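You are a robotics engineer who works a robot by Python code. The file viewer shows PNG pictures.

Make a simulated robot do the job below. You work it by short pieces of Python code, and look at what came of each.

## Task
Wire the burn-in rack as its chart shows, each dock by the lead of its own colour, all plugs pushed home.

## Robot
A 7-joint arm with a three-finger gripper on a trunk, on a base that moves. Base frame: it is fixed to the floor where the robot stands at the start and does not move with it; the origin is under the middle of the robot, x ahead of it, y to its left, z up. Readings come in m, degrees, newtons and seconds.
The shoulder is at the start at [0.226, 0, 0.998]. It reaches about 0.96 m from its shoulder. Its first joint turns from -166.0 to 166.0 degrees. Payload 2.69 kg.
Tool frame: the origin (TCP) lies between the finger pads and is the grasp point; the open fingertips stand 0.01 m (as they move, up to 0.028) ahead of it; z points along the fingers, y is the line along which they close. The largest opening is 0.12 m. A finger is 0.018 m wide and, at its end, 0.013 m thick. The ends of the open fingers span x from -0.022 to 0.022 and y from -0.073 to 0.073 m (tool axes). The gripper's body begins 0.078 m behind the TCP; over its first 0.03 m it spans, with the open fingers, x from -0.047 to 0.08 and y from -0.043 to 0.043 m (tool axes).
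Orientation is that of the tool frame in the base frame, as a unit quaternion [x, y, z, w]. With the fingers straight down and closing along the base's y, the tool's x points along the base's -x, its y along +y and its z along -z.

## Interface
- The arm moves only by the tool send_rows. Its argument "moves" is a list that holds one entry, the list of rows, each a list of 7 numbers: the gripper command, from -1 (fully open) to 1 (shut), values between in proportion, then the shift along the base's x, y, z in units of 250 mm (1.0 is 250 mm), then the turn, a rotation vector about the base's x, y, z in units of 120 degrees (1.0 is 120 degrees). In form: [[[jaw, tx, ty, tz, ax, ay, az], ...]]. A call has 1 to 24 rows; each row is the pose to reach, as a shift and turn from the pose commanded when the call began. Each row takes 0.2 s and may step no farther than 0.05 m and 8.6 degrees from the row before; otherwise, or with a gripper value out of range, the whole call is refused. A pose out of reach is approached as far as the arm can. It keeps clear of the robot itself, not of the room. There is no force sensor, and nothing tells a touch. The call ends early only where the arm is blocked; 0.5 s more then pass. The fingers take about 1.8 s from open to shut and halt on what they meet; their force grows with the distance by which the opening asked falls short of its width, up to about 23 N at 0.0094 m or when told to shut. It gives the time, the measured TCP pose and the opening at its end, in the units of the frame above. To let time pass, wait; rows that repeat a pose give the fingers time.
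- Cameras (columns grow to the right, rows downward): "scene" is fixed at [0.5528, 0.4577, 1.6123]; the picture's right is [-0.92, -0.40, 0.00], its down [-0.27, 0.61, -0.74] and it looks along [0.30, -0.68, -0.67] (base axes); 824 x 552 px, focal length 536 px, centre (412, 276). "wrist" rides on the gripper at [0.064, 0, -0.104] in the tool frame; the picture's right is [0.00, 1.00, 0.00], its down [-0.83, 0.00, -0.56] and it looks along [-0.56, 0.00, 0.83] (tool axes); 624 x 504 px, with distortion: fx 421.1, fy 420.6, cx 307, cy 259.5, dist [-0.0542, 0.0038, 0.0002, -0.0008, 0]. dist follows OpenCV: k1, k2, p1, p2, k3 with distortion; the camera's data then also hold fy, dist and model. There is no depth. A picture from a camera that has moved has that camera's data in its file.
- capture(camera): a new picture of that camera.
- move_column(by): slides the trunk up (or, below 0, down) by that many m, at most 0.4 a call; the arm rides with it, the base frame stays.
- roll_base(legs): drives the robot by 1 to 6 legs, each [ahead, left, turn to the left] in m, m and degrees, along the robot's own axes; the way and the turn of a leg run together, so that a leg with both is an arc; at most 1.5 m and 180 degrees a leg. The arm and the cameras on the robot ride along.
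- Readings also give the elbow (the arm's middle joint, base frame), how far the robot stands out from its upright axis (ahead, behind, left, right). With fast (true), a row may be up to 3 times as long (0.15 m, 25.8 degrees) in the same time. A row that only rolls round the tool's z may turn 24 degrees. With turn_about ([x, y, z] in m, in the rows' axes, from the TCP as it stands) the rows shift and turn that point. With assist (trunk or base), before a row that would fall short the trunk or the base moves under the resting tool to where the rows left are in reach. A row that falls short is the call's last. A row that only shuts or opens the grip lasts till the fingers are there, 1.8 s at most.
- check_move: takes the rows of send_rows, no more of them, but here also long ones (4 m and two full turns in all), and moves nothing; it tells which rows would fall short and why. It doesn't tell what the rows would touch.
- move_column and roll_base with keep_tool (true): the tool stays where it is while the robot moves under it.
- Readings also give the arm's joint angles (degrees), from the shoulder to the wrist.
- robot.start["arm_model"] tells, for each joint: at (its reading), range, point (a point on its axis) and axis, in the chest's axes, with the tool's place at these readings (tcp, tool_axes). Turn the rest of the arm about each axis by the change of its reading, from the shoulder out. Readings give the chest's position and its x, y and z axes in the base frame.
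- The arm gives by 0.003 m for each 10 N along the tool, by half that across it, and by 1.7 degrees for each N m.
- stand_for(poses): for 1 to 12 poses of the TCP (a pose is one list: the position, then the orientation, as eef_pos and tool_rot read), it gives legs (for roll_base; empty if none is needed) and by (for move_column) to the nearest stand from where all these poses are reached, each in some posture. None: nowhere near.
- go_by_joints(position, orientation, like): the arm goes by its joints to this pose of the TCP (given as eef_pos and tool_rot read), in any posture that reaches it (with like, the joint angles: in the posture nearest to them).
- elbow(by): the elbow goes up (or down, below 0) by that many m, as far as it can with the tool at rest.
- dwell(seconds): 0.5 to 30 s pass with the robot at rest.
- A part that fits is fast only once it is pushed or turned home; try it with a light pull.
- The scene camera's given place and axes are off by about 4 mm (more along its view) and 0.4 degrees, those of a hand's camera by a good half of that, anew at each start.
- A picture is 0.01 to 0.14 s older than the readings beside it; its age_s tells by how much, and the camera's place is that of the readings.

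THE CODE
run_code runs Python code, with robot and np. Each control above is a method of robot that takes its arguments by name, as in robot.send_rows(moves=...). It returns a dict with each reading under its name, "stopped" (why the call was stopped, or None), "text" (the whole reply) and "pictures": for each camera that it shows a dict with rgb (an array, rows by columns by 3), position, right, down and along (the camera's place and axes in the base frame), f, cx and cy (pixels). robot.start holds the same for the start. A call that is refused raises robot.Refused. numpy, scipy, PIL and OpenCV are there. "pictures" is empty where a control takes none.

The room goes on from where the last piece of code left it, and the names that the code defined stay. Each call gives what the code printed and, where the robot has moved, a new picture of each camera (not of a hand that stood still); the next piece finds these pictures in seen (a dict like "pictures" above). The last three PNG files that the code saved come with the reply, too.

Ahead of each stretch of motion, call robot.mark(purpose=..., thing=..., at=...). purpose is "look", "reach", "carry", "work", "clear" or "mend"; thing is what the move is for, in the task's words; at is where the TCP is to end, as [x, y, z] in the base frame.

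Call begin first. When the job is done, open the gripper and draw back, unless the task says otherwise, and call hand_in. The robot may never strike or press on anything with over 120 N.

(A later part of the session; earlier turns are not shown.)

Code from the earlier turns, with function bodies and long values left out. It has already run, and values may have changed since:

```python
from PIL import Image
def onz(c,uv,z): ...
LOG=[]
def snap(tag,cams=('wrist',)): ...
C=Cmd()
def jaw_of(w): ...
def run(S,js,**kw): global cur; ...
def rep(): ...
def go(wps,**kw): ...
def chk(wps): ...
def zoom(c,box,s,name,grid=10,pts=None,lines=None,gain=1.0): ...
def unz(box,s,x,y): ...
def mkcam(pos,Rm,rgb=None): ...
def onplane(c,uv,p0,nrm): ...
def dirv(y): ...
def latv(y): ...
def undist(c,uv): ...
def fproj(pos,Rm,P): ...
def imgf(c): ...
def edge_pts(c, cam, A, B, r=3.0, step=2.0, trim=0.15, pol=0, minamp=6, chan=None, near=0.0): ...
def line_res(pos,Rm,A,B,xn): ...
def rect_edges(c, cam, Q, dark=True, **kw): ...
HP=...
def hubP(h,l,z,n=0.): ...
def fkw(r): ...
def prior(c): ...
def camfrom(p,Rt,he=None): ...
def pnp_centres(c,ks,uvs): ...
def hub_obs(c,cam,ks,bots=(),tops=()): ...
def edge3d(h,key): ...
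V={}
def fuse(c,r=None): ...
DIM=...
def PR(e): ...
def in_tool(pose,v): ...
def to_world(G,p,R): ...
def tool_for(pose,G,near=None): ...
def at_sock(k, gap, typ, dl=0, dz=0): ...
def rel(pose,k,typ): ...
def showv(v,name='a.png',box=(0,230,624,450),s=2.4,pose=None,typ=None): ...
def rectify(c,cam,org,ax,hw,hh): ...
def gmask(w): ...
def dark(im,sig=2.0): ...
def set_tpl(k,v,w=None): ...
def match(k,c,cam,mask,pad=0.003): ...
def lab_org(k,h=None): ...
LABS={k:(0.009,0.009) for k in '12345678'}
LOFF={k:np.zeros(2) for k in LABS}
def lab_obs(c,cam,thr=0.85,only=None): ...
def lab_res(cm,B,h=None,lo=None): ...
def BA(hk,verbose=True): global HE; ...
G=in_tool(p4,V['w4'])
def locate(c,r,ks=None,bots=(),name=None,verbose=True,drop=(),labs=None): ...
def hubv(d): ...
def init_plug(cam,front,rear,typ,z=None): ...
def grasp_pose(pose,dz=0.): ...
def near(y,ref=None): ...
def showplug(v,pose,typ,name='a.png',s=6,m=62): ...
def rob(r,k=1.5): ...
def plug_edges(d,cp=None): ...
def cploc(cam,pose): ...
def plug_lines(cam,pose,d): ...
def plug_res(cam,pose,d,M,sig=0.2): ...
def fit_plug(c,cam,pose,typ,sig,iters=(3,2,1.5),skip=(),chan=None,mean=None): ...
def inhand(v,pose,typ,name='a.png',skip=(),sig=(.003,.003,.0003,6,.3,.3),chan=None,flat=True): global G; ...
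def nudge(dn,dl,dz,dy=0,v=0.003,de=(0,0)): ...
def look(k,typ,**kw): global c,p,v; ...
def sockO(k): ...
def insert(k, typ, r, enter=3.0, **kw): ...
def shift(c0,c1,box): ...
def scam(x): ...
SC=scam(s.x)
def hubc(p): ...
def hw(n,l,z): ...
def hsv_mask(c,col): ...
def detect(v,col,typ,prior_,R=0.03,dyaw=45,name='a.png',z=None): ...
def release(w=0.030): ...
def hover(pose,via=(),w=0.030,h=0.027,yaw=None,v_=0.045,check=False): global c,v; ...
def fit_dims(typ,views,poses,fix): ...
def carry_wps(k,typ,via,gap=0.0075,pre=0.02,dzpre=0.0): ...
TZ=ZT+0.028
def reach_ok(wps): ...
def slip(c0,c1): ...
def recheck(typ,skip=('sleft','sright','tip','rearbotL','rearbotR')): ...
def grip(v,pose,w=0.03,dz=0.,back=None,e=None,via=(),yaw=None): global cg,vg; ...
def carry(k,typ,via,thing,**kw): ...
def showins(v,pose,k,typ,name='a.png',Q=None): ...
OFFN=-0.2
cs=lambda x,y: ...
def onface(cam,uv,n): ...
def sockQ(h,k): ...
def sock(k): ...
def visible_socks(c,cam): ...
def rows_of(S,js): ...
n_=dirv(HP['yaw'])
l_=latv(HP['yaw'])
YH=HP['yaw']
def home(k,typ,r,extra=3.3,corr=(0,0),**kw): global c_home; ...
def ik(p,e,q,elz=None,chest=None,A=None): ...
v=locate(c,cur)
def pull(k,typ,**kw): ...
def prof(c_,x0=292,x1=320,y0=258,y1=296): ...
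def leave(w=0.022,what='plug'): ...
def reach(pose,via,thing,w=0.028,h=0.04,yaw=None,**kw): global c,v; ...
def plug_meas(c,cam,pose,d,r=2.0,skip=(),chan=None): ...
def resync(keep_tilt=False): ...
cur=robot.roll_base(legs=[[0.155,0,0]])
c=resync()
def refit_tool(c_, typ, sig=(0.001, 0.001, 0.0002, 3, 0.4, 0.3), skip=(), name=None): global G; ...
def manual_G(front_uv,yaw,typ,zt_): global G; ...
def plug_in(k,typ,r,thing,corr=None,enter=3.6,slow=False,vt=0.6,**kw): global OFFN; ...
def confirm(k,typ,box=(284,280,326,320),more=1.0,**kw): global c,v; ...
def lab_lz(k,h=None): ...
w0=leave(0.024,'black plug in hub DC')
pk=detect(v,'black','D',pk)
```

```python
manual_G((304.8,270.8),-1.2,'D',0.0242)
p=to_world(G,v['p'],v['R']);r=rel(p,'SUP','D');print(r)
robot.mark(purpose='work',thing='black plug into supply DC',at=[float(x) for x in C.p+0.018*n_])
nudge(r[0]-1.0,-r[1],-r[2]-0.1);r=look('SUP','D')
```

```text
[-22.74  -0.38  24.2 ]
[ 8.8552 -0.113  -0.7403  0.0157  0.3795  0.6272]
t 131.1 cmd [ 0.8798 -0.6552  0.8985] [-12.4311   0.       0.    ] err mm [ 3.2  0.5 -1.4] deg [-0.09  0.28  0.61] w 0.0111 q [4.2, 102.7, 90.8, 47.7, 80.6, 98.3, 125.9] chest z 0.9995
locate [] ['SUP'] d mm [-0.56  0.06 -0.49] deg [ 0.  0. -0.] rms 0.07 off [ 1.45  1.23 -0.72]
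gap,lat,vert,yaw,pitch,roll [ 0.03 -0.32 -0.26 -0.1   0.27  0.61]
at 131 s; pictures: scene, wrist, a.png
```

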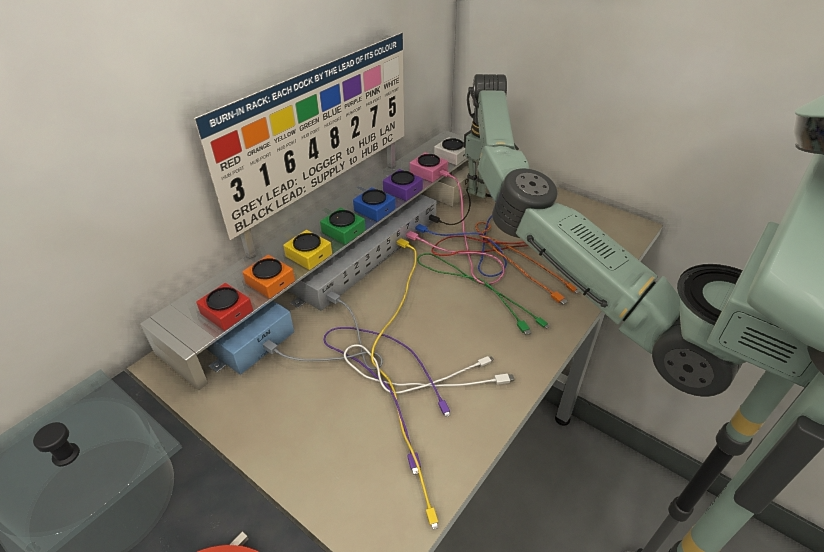

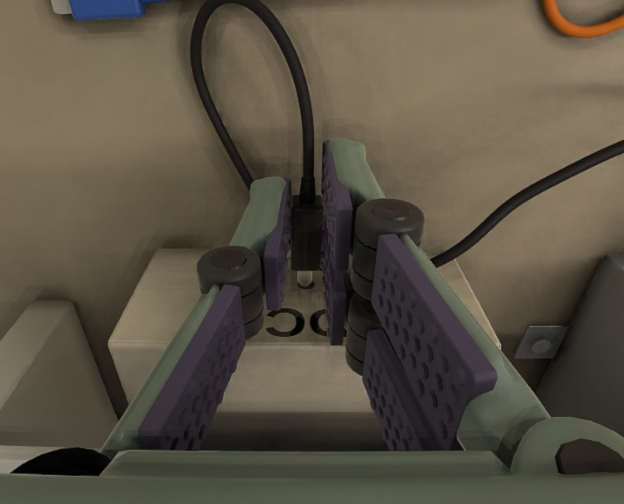

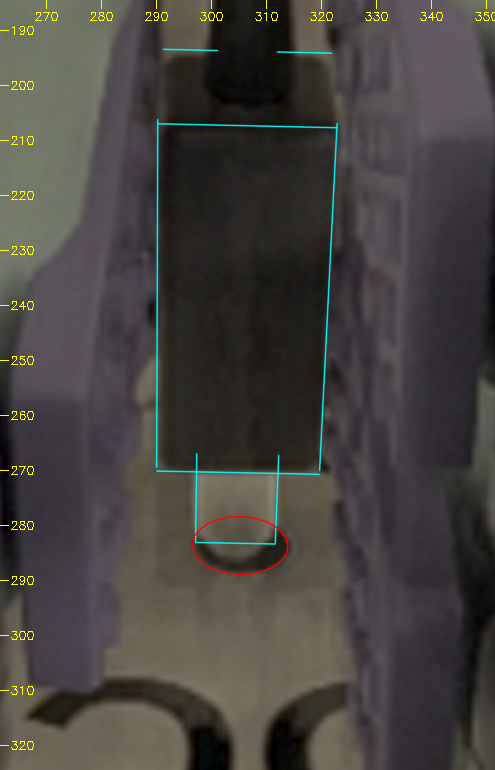

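```python
def home(k,typ,r,extra=3.6,corr=(0,0),tol=0.65,**kw):
    global c_home
    lag=hubv(v['p']-C.p)[0]*1e3-OFFN
    nudge(DIM[typ]['sl']*1e3+r[0]+lag+extra-0.3,-corr[0],-corr[1],v=0.003);r1=look(k,typ,**kw);c_home=c
    lag=hubv(v['p']-C.p)[0]*1e3-OFFN;g=r1[0]+DIM[typ]['sl']*1e3-0.72*r1[2];print('press',round(-lag/0.15),'N; shoulder gap',round(g,2))
    if g>tol or lag>-1.8: print('NOT HOME');return r1
    return pull(k,typ,**kw)
r=plug_in('SUP','D',r,None,corr=(-0.3,-0.2),enter=3.5,vt=0.0)
```

```text
t 131.9 cmd [ 0.8841 -0.6559  0.8987] [-12.3644   0.       0.    ] err mm [ 0.6  1.  -0.4] deg [-0.04  0.18  0.48] w 0.0111 q [4.9, 102.6, 90.9, 46.0, 80.7, 98.5, 126.9] chest z 0.9996
locate [] ['SUP'] d mm [-0.78  0.24 -0.71] deg [0. 0. 0.] rms 0.09 off [-0.29  1.38 -0.72]
gap,lat,vert,yaw,pitch,roll [-2.51  0.14 -0.11  0.02  0.17  0.48]
t 133.1 cmd [ 0.8929 -0.6582  0.8987] [-12.3644   0.       0.    ] err mm [-5.   1.7 -0.2] deg [-0.15 -0.53  0.63] w 0.0111 q [6.6, 102.4, 91.2, 42.2, 80.7, 99.2, 129.1] chest z 0.9981
locate [] [] d mm [0. 0. 0.] deg [0. 0. 0.] rms 0.0 off [-4.68 -0.08 -0.04]
gap,lat,vert,yaw,pitch,roll [-6.97 -1.41  0.17 -0.09 -0.54  0.62]
press 37 N; shoulder gap 2.41
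NOT HOME
at 133 s; pictures: scene, wrist, a.png
```

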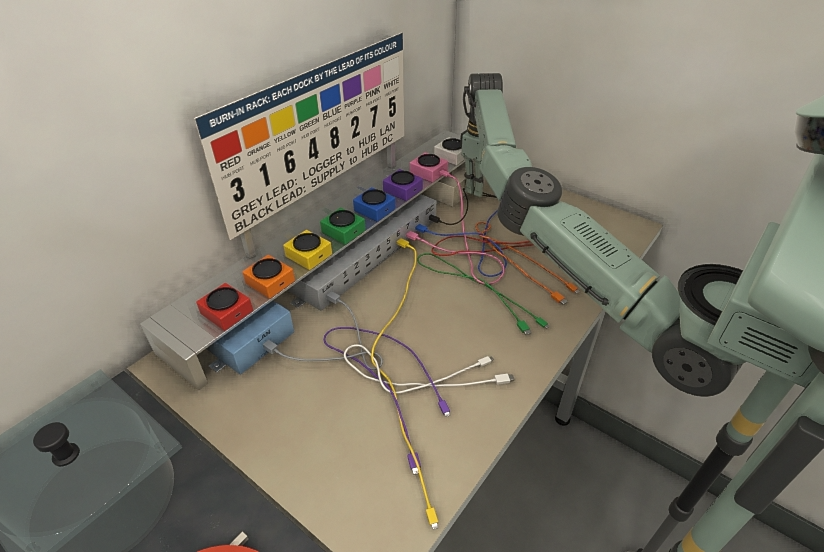

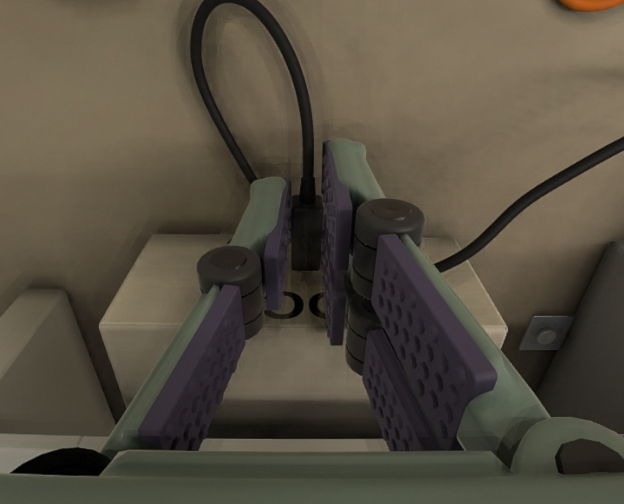

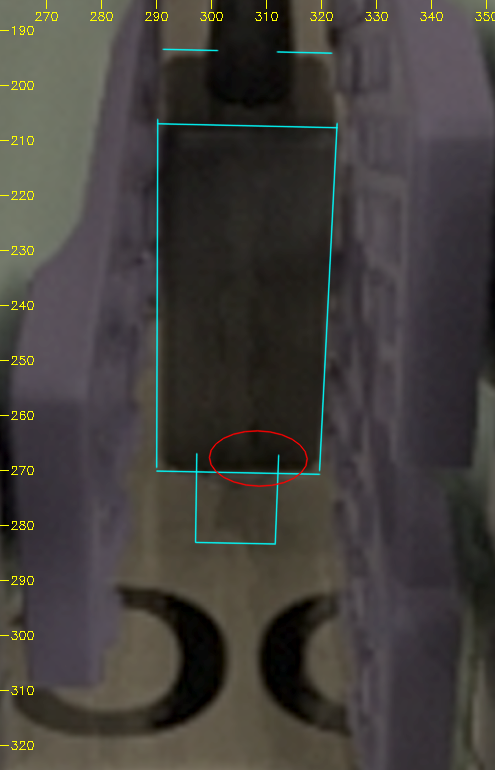

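```python
sN=snap('s',('scene',));zoom(sN,(420,160,510,240),11,'a.png',grid=10,gain=1.2)
cA=snap('so');zoom(cA,(220,150,520,350),3.6,'b.png',grid=20,gain=1.6)
```

```text
at 133 s; pictures: a.png, b.png
```

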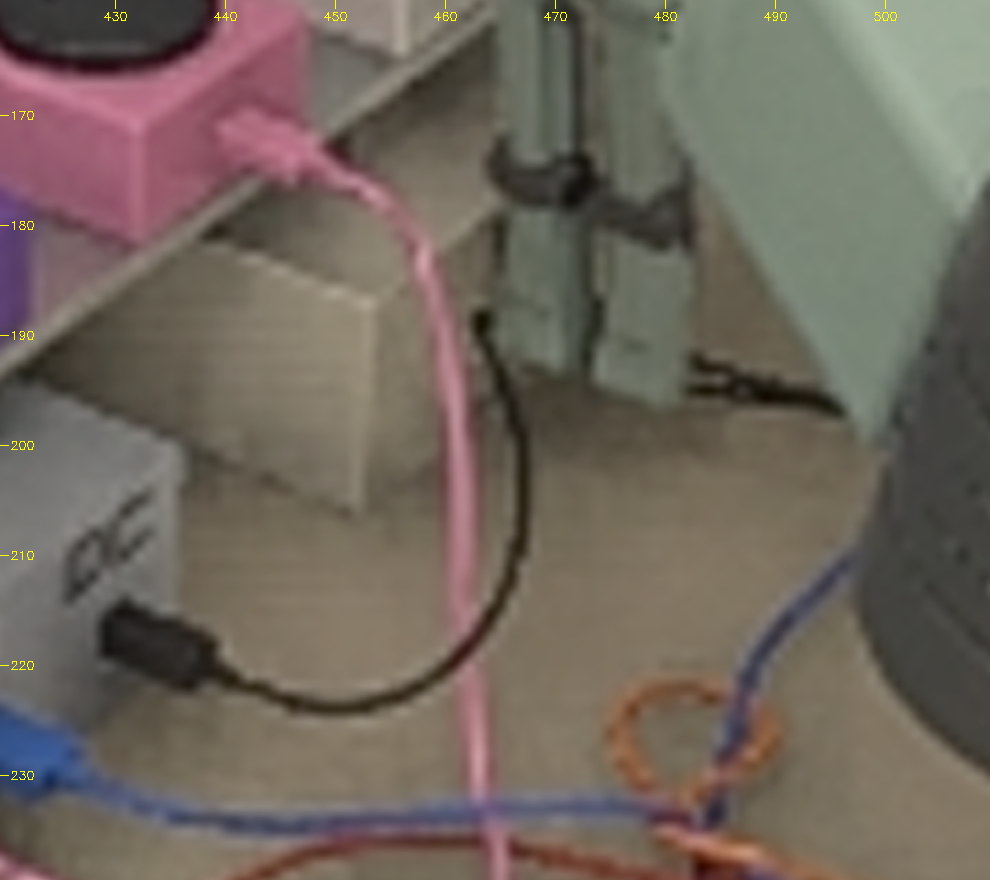

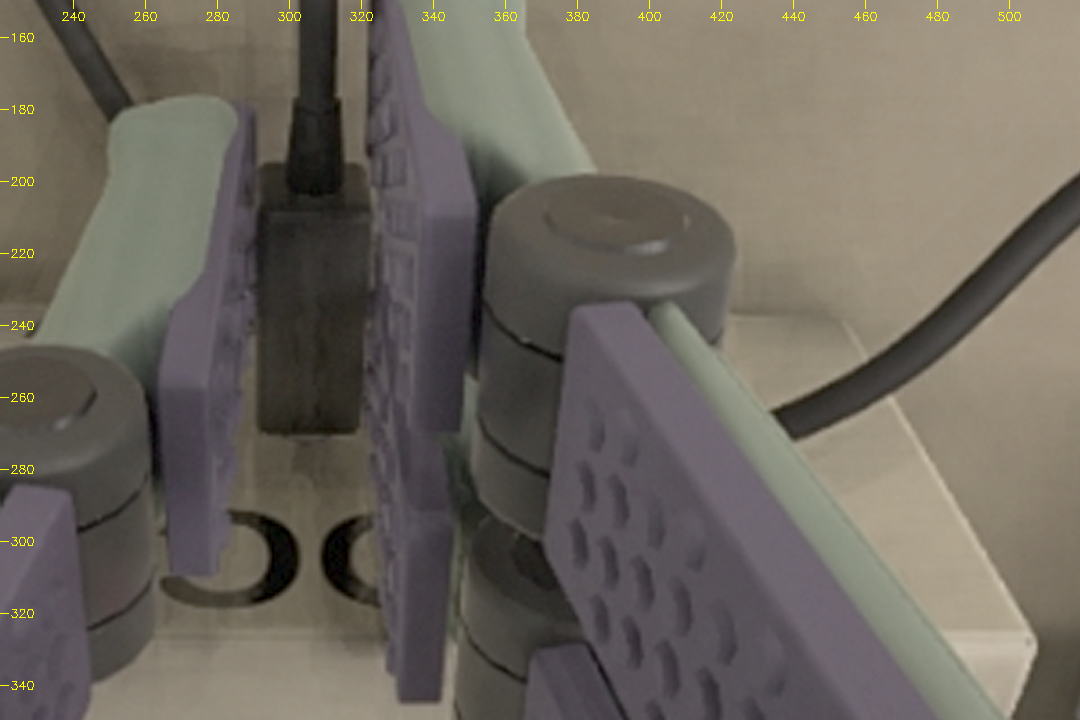

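```python
robot.mark(purpose='mend',thing='black plug in supply, cable caught at the finger',at=[float(x) for x in C.p-0.009*n_])
c_before=c
nudge(-4.6,0,0,v=0.005);release(0.020);nudge(-4.8,0,0,v=0.004)
c=snap('so');v=locate(c,cur)
zoom(c,(220,150,520,350),3.3,'b.png',grid=20,gain=1.6)
sN=snap('s',('scene',));zoom(sN,(430,170,510,235),9,'a.png',grid=10,gain=1.2)
```

```text
t 133.7 cmd [ 0.8885 -0.6571  0.8987] [-12.3644   0.       0.    ] err mm [-0.8  0.8 -0.5] deg [-0.26 -0.08  0.68] w 0.0111 q [5.8, 102.5, 91.1, 44.0, 80.8, 98.6, 128.2] chest z 0.9987
t 135.5 cmd [ 0.8838 -0.6559  0.8987] [-12.3644   0.       0.    ] err mm [0.2 2.  0.5] deg [-0.27  0.05  0.58] w 0.0198 q [4.7, 102.6, 90.8, 46.3, 80.6, 98.5, 126.9] chest z 0.9986
locate [] ['SUP'] d mm [-0.63 -0.37 -0.37] deg [ 0.  0. -0.] rms 0.04 off [-0.34  1.68 -0.08]
at 136 s; pictures: scene, wrist, b.png, a.png
```

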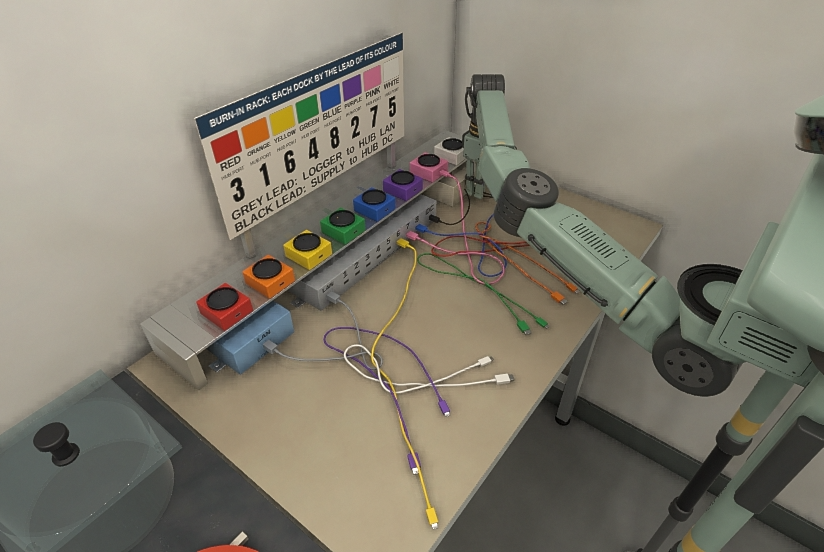

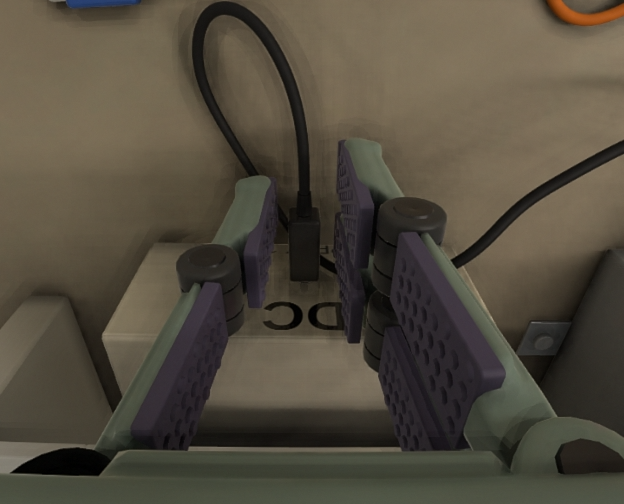

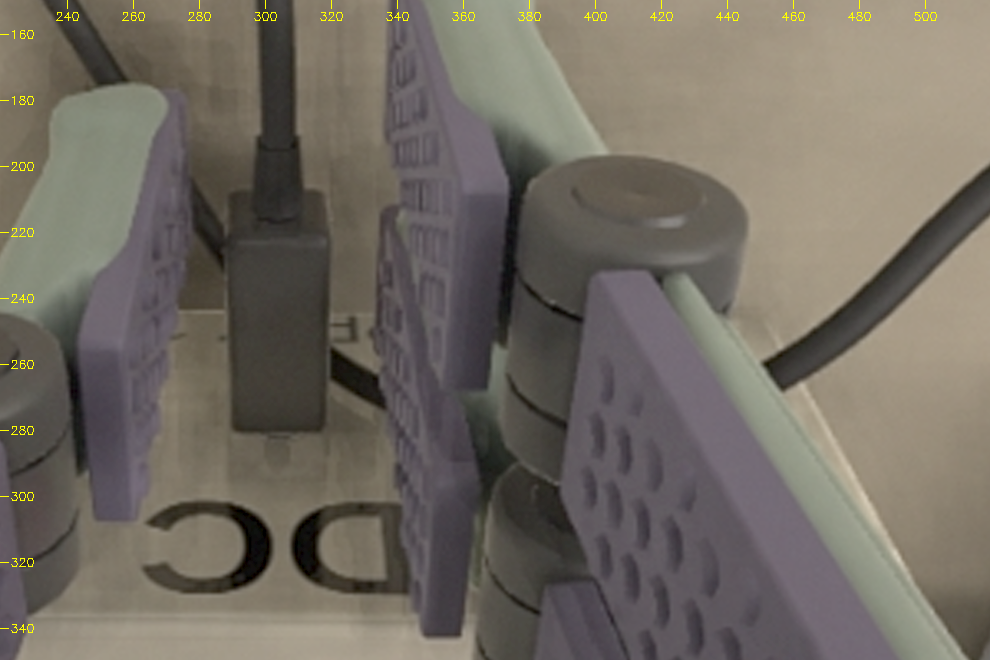

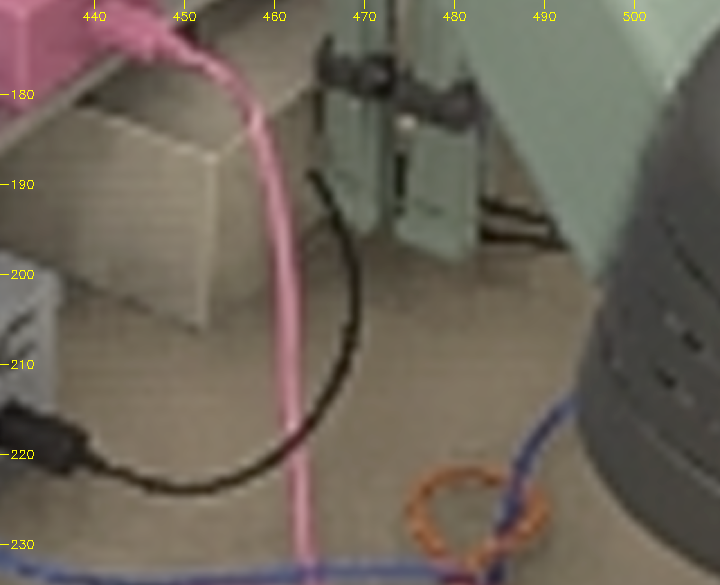

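```python
OFFN=hubv(v['p']-C.p)[0]*1e3-0.6
t_=np.r_[C.p-0.0005*l_,C.e];run(np.array([t_,t_]),[C.jaw,1.0])
robot.mark(purpose='work',thing='black plug into supply DC',at=[float(x) for x in C.p+0.003*n_])
manual_G((304.8,280.2),-1.0,'D',0.0242)
nudge(6.3,0,0,v=0.003);r=look('SUP','D');print('press',(OFFN-hubv(v['p']-C.p)[0]*1e3)/0.15)
zoom(c,(262,185,352,335),5.5,'b.png',gain=1.5)
```

```text
[-26.92  -0.37  24.2 ]
t 137.3 cmd [ 0.8898 -0.6579  0.8987] [-12.3644   0.       0.    ] err mm [-2.5  3.4 -1.1] deg [-0.26 -0.08  0.68] w 0.0114 q [5.8, 102.5, 91.1, 44.2, 80.8, 98.8, 128.0] chest z 0.9987
locate [] ['SUP'] d mm [-0.37  0.13 -0.33] deg [0. 0. 0.] rms 0.06 off [-3.72  1.57 -0.77]
gap,lat,vert,yaw,pitch,roll [-9.2  -0.19 -0.31 -0.01 -0.09  0.68]
press 18.558761201470116
at 137 s; pictures: scene, wrist, a.png, b.png
```

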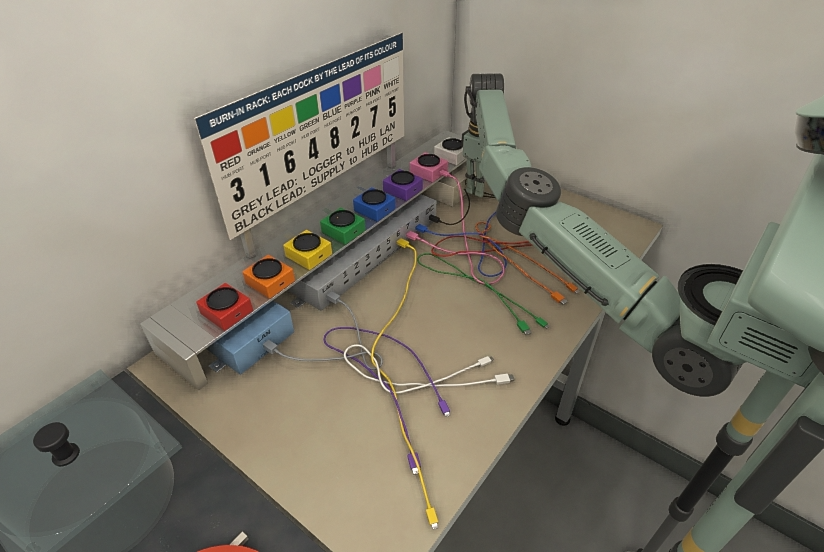

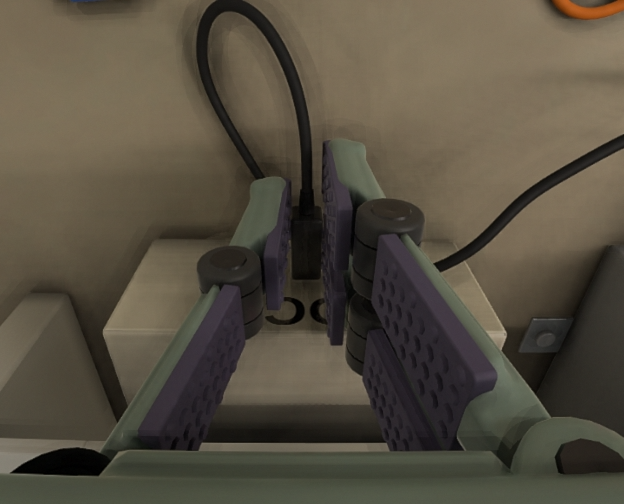

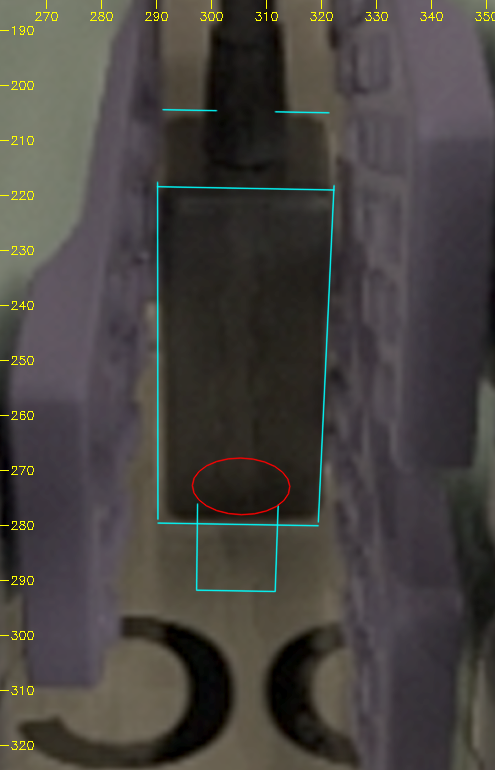

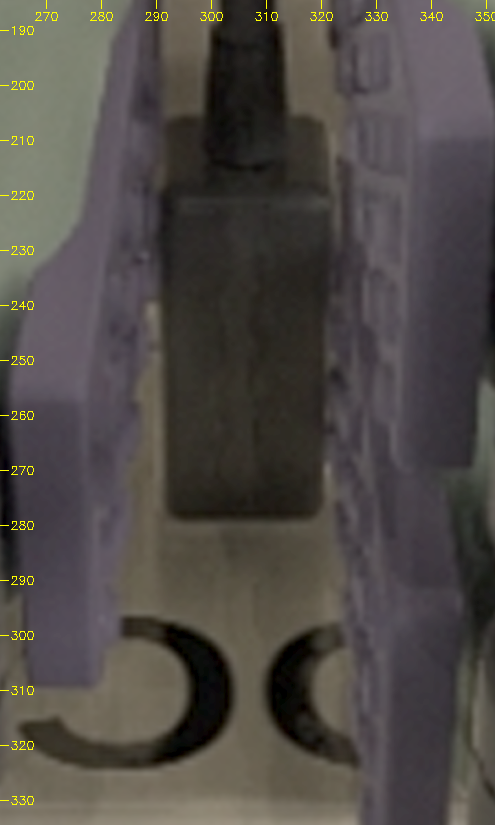

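```python
c0=c;nudge(1.6,0,0,v=0.002);r=look('SUP','D');print('press',(OFFN-hubv(v['p']-C.p)[0]*1e3)/0.15)
print('label',shift(c0,c,(287,291,323,328)),'plug front',shift(c0,c,(288,268,324,286)),'plug rear',shift(c0,c,(290,200,322,226)))
```

```text
t 137.8 cmd [ 0.8914 -0.6583  0.8987] [-12.3644   0.       0.    ] err mm [-3.8  3.8 -1. ] deg [-0.15 -0.32  0.77] w 0.0114 q [6.1, 102.4, 91.2, 43.4, 80.8, 99.0, 128.4] chest z 0.9988
locate [] ['SUP'] d mm [-0.14 -0.77 -0.03] deg [-0.  0. -0.] rms 0.06 off [-4.43  1.58 -0.98]
gap,lat,vert,yaw,pitch,roll [-9.98 -0.08 -0.67  0.11 -0.33  0.77]
press 23.329176213036433
label [ 0.0571 -1.4948] plug front [ 0.109  -0.0525] plug rear [ 0.0406 -0.0342]
at 138 s; pictures: scene, wrist, a.png
```

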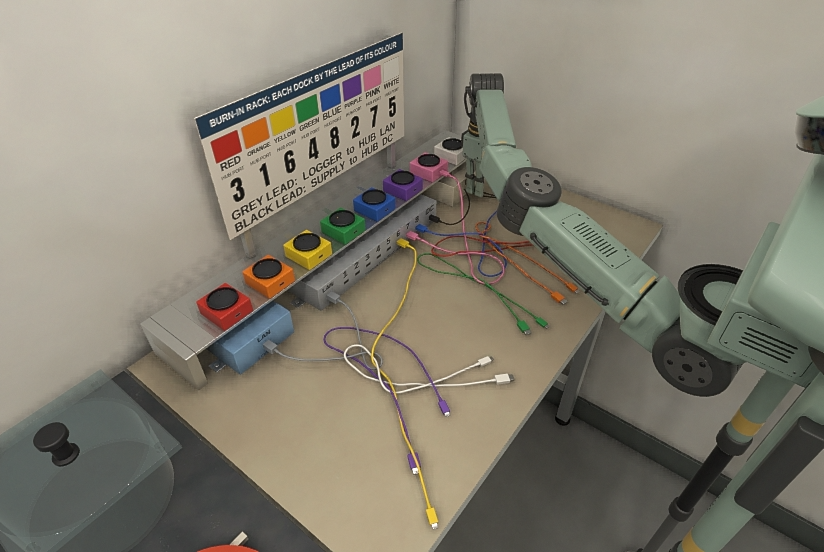

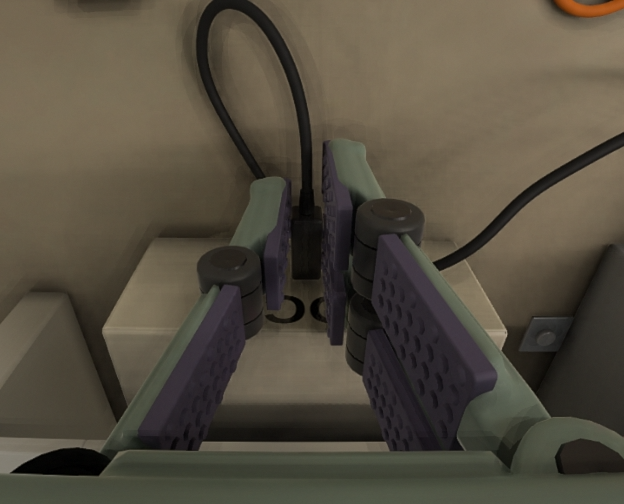

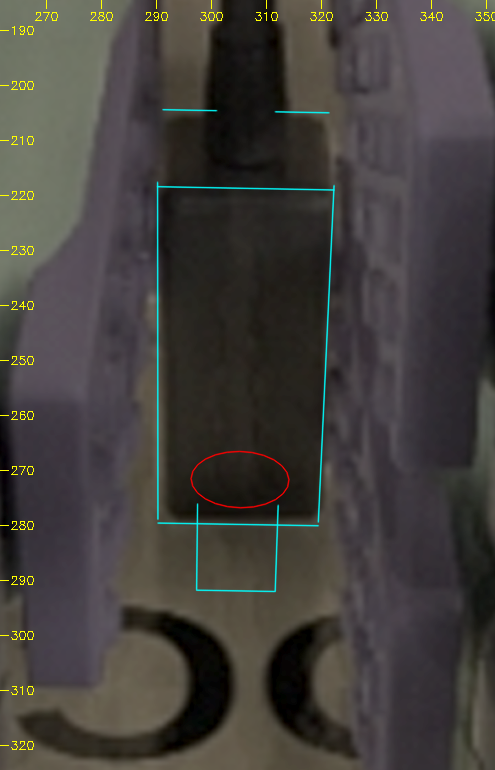

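```python
r=confirm('SUP','D',(287,290,323,327))
```

```text
t 138.3 cmd [ 0.8923 -0.6585  0.8987] [-12.3644   0.       0.    ] err mm [-4.6  4.  -0.9] deg [-0.37 -0.57  0.97] w 0.0114 q [6.5, 102.4, 91.2, 42.7, 80.7, 99.3, 128.8] chest z 0.9989
locate [] ['SUP'] d mm [-0.17 -0.62 -0.05] deg [-0.  0. -0.] rms 0.06 off [-5.62  1.73 -0.35]
t 139.1 cmd [ 0.8868 -0.6572  0.8987] [-12.3644   0.       0.    ] err mm [ 0.6  2.9 -1.4] deg [-0.27  0.52  0.52] w 0.0114 q [5.0, 102.6, 91.0, 45.8, 80.9, 98.2, 127.2] chest z 0.9992
locate [] ['SUP'] d mm [-0.06 -0.13 -0.03] deg [-0.  0. -0.] rms 0.02 off [-0.19  1.81 -0.98]
gap,lat,vert,yaw,pitch,roll [-9.89 -0.02 -0.14 -0.01  0.51  0.53]
pull 5 N; shoulder gap -0.29
face shift px: pressed [-0.16 -0.22] pulled [-0.4   0.29]
at 139 s; pictures: scene, wrist, a.png
```

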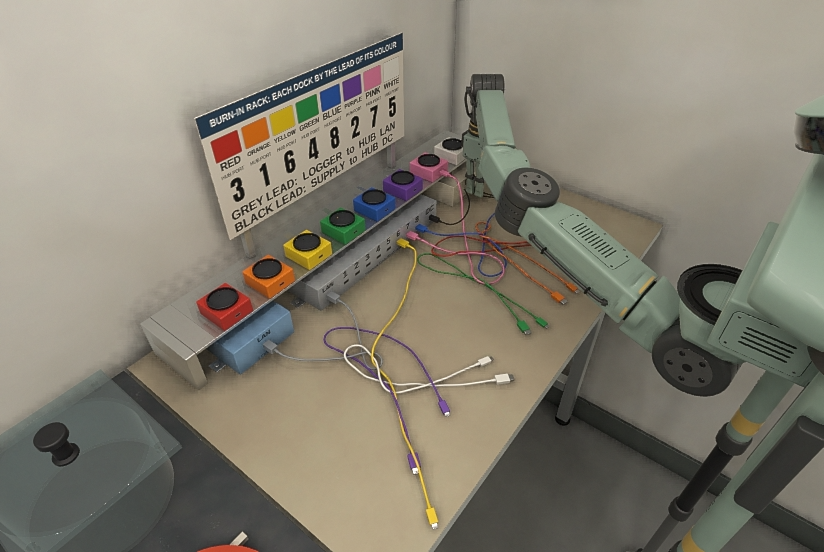

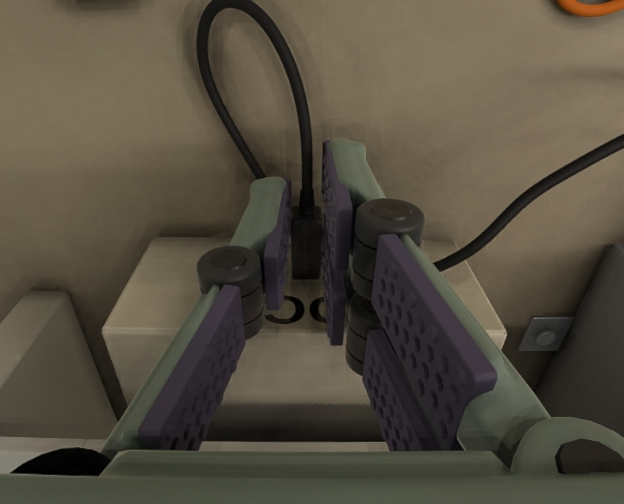

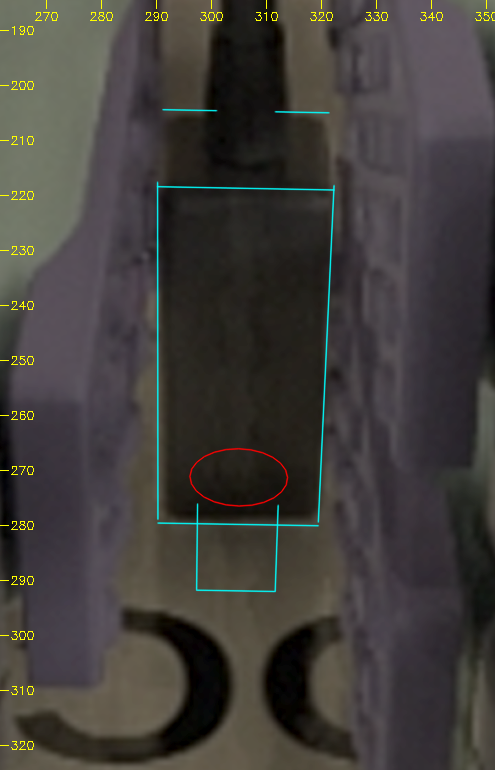

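```python
sc_=[q for q in LOG if q['cam']=='scene' and q['tag']=='s']
print(len(sc_))
im=np.uint8(np.mean([q['rgb'].astype(float) for q in sc_[2:6]],0))
zoom(im,(405,185,595,340),6.5,'a.png',grid=20,gain=1.15)
```

```text
18
at 139 s; pictures: a.png
```

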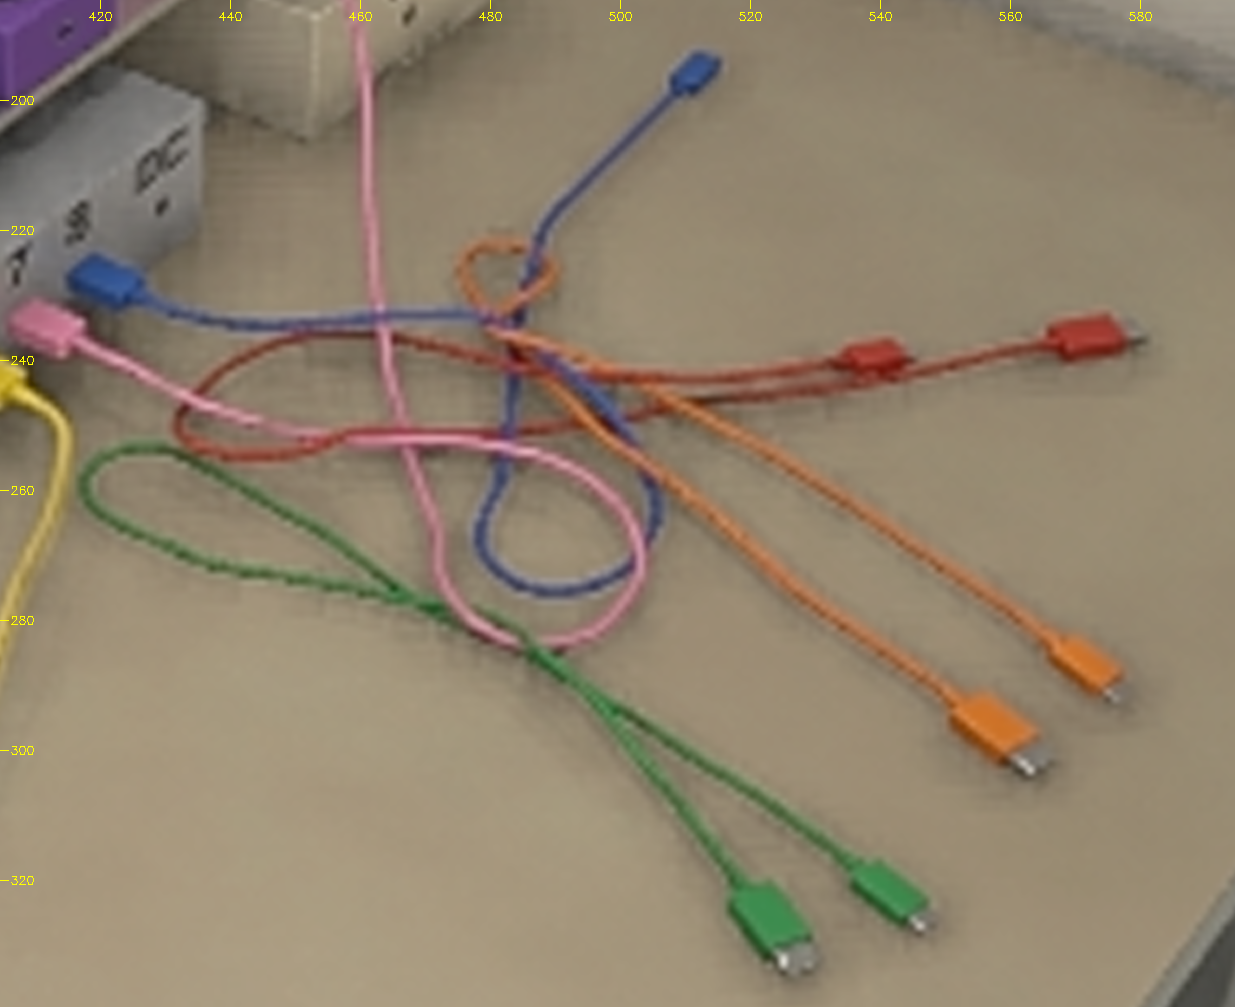

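```python
w0=leave(0.022,'black plug in supply')
robot.mark(purpose='reach',thing='next hub plug, passing over the knot',at=[float(x) for x in hw(-0.15,-0.235,0.965)])
go([w0,(hw(-0.07,-0.32,0.965),YH,jaw_of(0.028)),(hw(-0.155,-0.225,0.965),YH+8,jaw_of(0.028))])
c=snap('knot');v=locate(c,cur);vk=v
zoom(c,(60,0,624,300),2.4,'a.png',grid=50,gain=1.2)
```

```text
t 141.7 cmd [ 0.7872 -0.523   0.965 ] [-5.6222  0.      0.    ] err mm [0.2 1.8 0. ] deg [-0.11  0.32  0.47] w 0.0281 q [-24.3, 110.6, 79.8, 91.4, 69.5, 99.6, 101.0] chest z 0.9993
locate ['4', '5'] ['4', '5', 'DC', 'SUP'] d mm [ 1.16 -0.32  0.7 ] deg [ 0.01 -0.02 -0.17] rms 0.78 off [0.7  1.45 1.23]
at 142 s; pictures: scene, wrist, a.png
```

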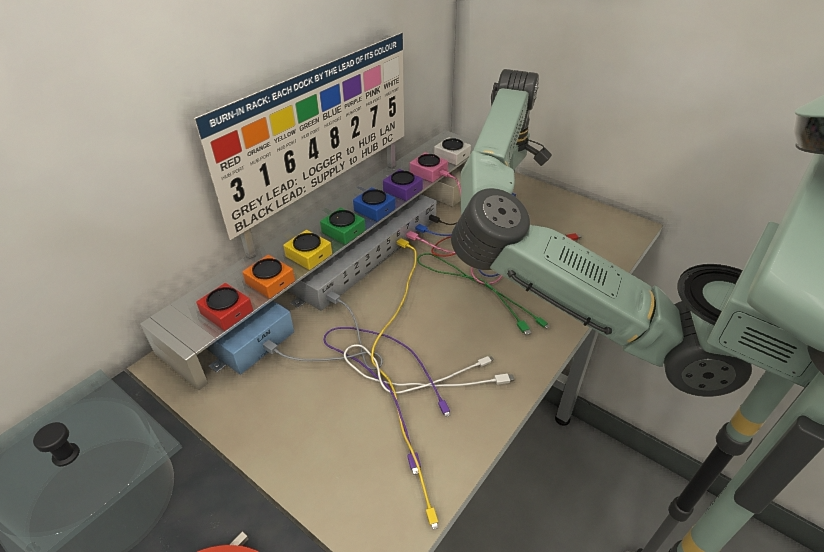

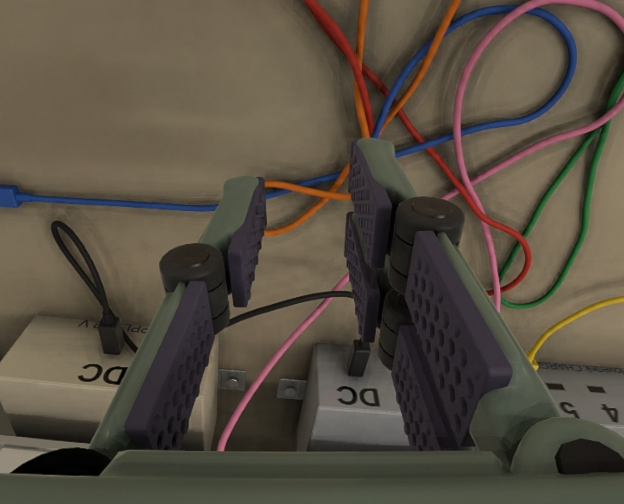

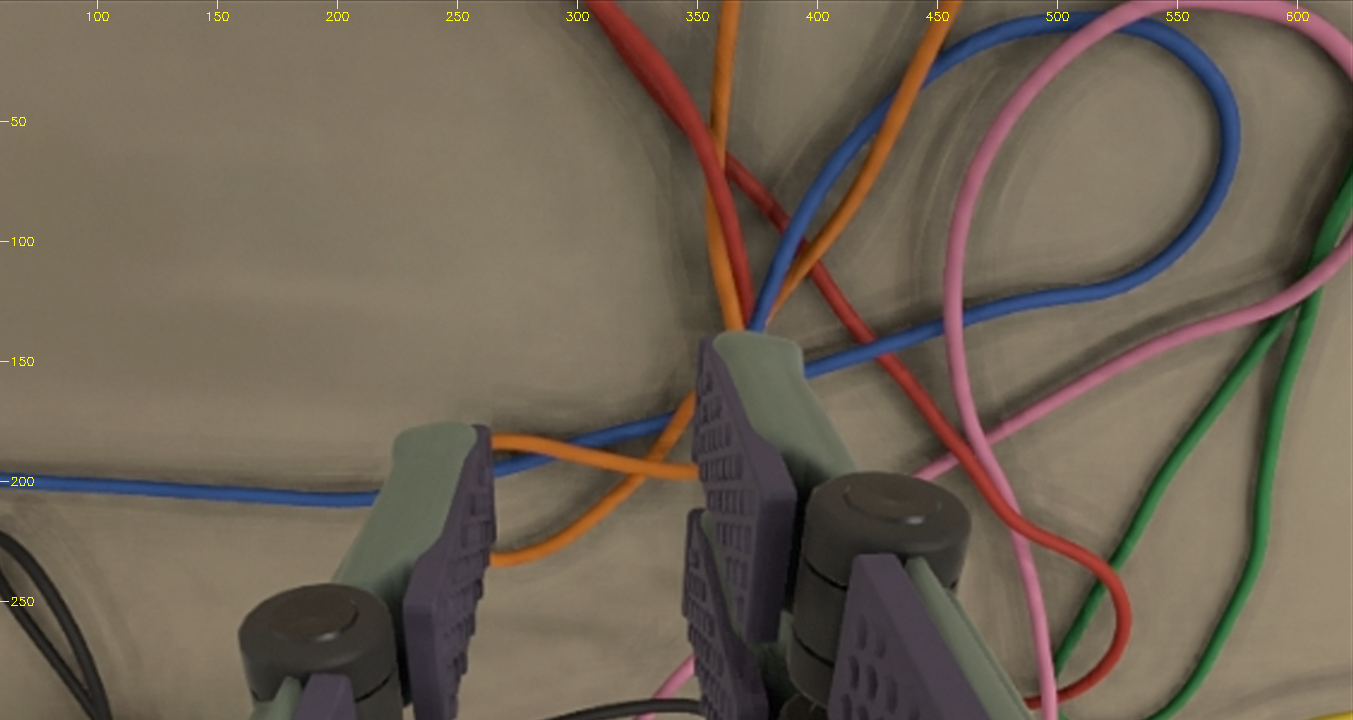

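```python
def plen(uv): 
    q=onz(SC,uv,0.852);return round(float(np.linalg.norm(np.diff(q,axis=0),axis=1).sum()),3)
B_=lambda pts:[(380+x/5-.4,160+y/5-.4) for x,y in pts]
C_=lambda pts:[(240+x/4-.4,280+y/4-.4) for x,y in pts]
print('red',plen(B_([(932,388),(780,420),(660,438),(530,462),(390,472),(330,478),(305,465),(302,445),(330,428),(460,405),(580,372),(740,350),(893,333)])))
print('orange',plen(B_([(868,660),(790,560),(745,470),(670,368),(610,310),(593,280),(615,263),(670,265),(705,288),(740,350),(850,490),(975,645)])))
print('blue',plen(B_([(768,190),(710,300),(680,365),(650,440),(638,500),(600,528),(555,520),(533,490),(545,435),(610,330),(688,172)])))
print('pink',plen(B_([(452,365),(488,465),(525,550),(550,680),(597,790),(598,830),(560,855),(510,845),(460,770),(440,710),(415,580),(395,475),(365,385)])))
print('green',plen(B_([(705,840),(590,755),(435,660),(270,580),(200,525),(188,495),(215,470),(260,472),(415,565),(545,635),(785,790)])))
print('white',plen(C_([(1020,402),(770,440),(690,447),(560,475),(430,500),(370,503),(335,475),(345,430),(490,385),(620,378),(700,355),(992,320)])))
print('purple',plen(C_([(700,525),(600,390),(500,270),(425,130),(430,92),(480,80),(525,110),(600,210),(710,352),(805,492)])))
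print('yellow',plen(C_([(275,758),(385,578),(435,490),(490,385),(540,280),(600,217),(650,235),(660,280),(600,390),(520,578),(380,810)])))
for nm,uv in [('redA-leg',(425,145)),('r2',(465,190)),('r3',(483,218)),('r4',(510,233)),('r5',(526,250)),('r6',(527,268)),('r7',(516,284)),('r8',(490,294)),('pinkA',(490,260)),('pinkA2',(496,295)),('green',(520,238)),('green2',(503,280)),('green3',(580,240))]:
    print(nm,np.round(hubc(onz(vk['cam'],uv,0.854))[:2],3),end='; ')
zoom(vk['c'],(420,150,624,380),5,'a.png',grid=20,gain=1.2)
```

```text
red 0.616
orange 0.616
blue 0.608
pink 0.631
green 0.611
white 0.621
purple 0.613
yellow 0.628
redA-leg [-0.154 -0.159]; r2 [-0.133 -0.129]; r3 [-0.117 -0.112]; r4 [-0.109 -0.092]; r5 [-0.099 -0.077]; r6 [-0.086 -0.07 ]; r7 [-0.073 -0.072]; r8 [-0.062 -0.086]; pinkA [-0.089 -0.097]; pinkA2 [-0.062 -0.082]; green [-0.107 -0.084]; green2 [-0.075 -0.082]; green3 [-0.111 -0.046];
at 142 s; pictures: a.png
```

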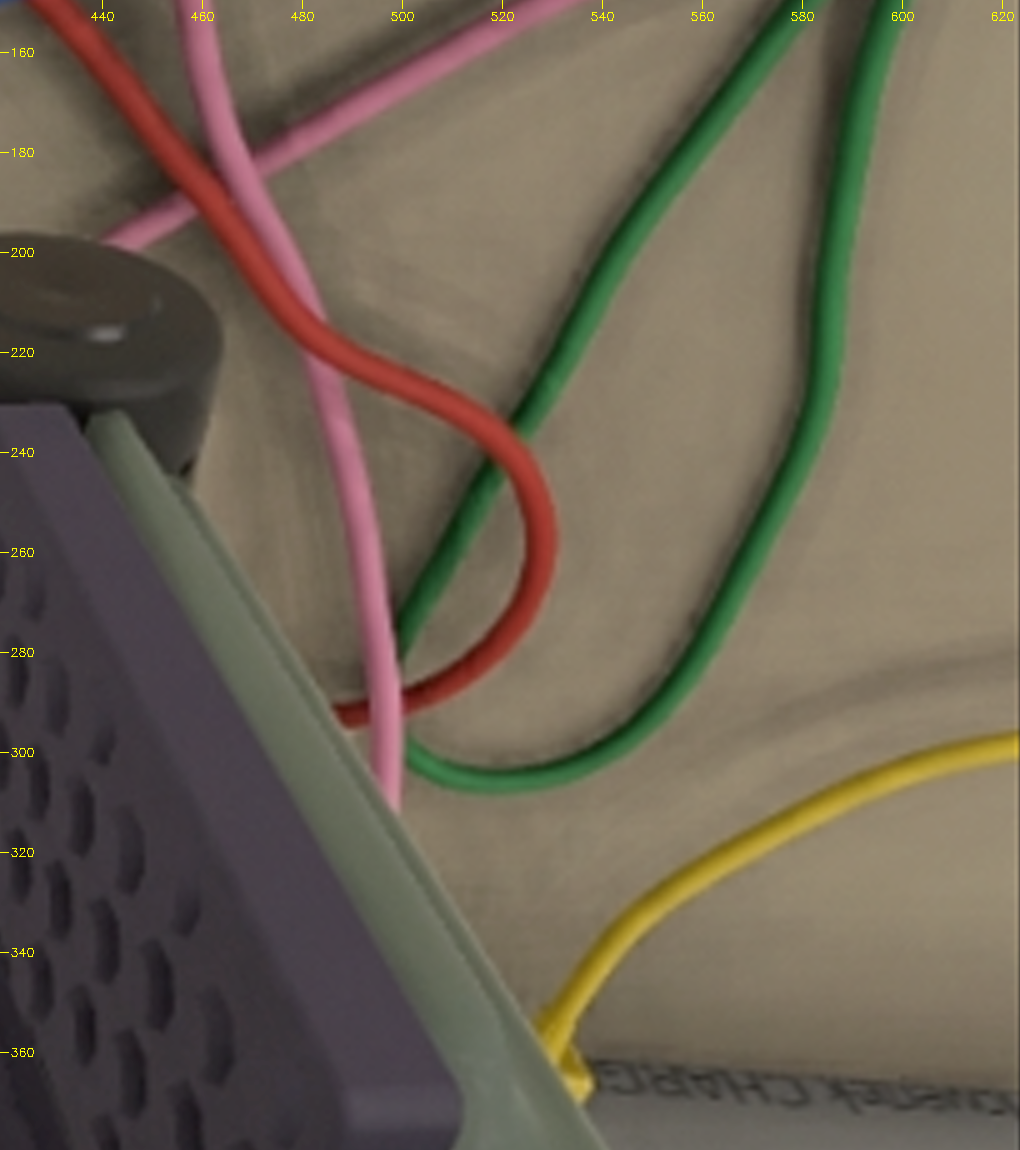

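```python
s=snap('s')
print(C.p,C.e,C.jaw)
import inspect
```

```text
[ 0.7872 -0.523   0.965 ] [-5.6222  0.      0.    ] 0.5333333333333333
at 142 s; pictures: none, as the robot has not moved
```

```python
sc=snap('s',('scene',))
zoom(sc,(300,130,700,552),2.6,'a.png',grid=50,gain=1.3)
zoom(s,(0,0,624,504),1.8,'b.png',grid=50,gain=1.3)
Image.fromarray(sc['rgb']).save('c.png')
```

```text
at 142 s; pictures: a.png, b.png, c.png
```

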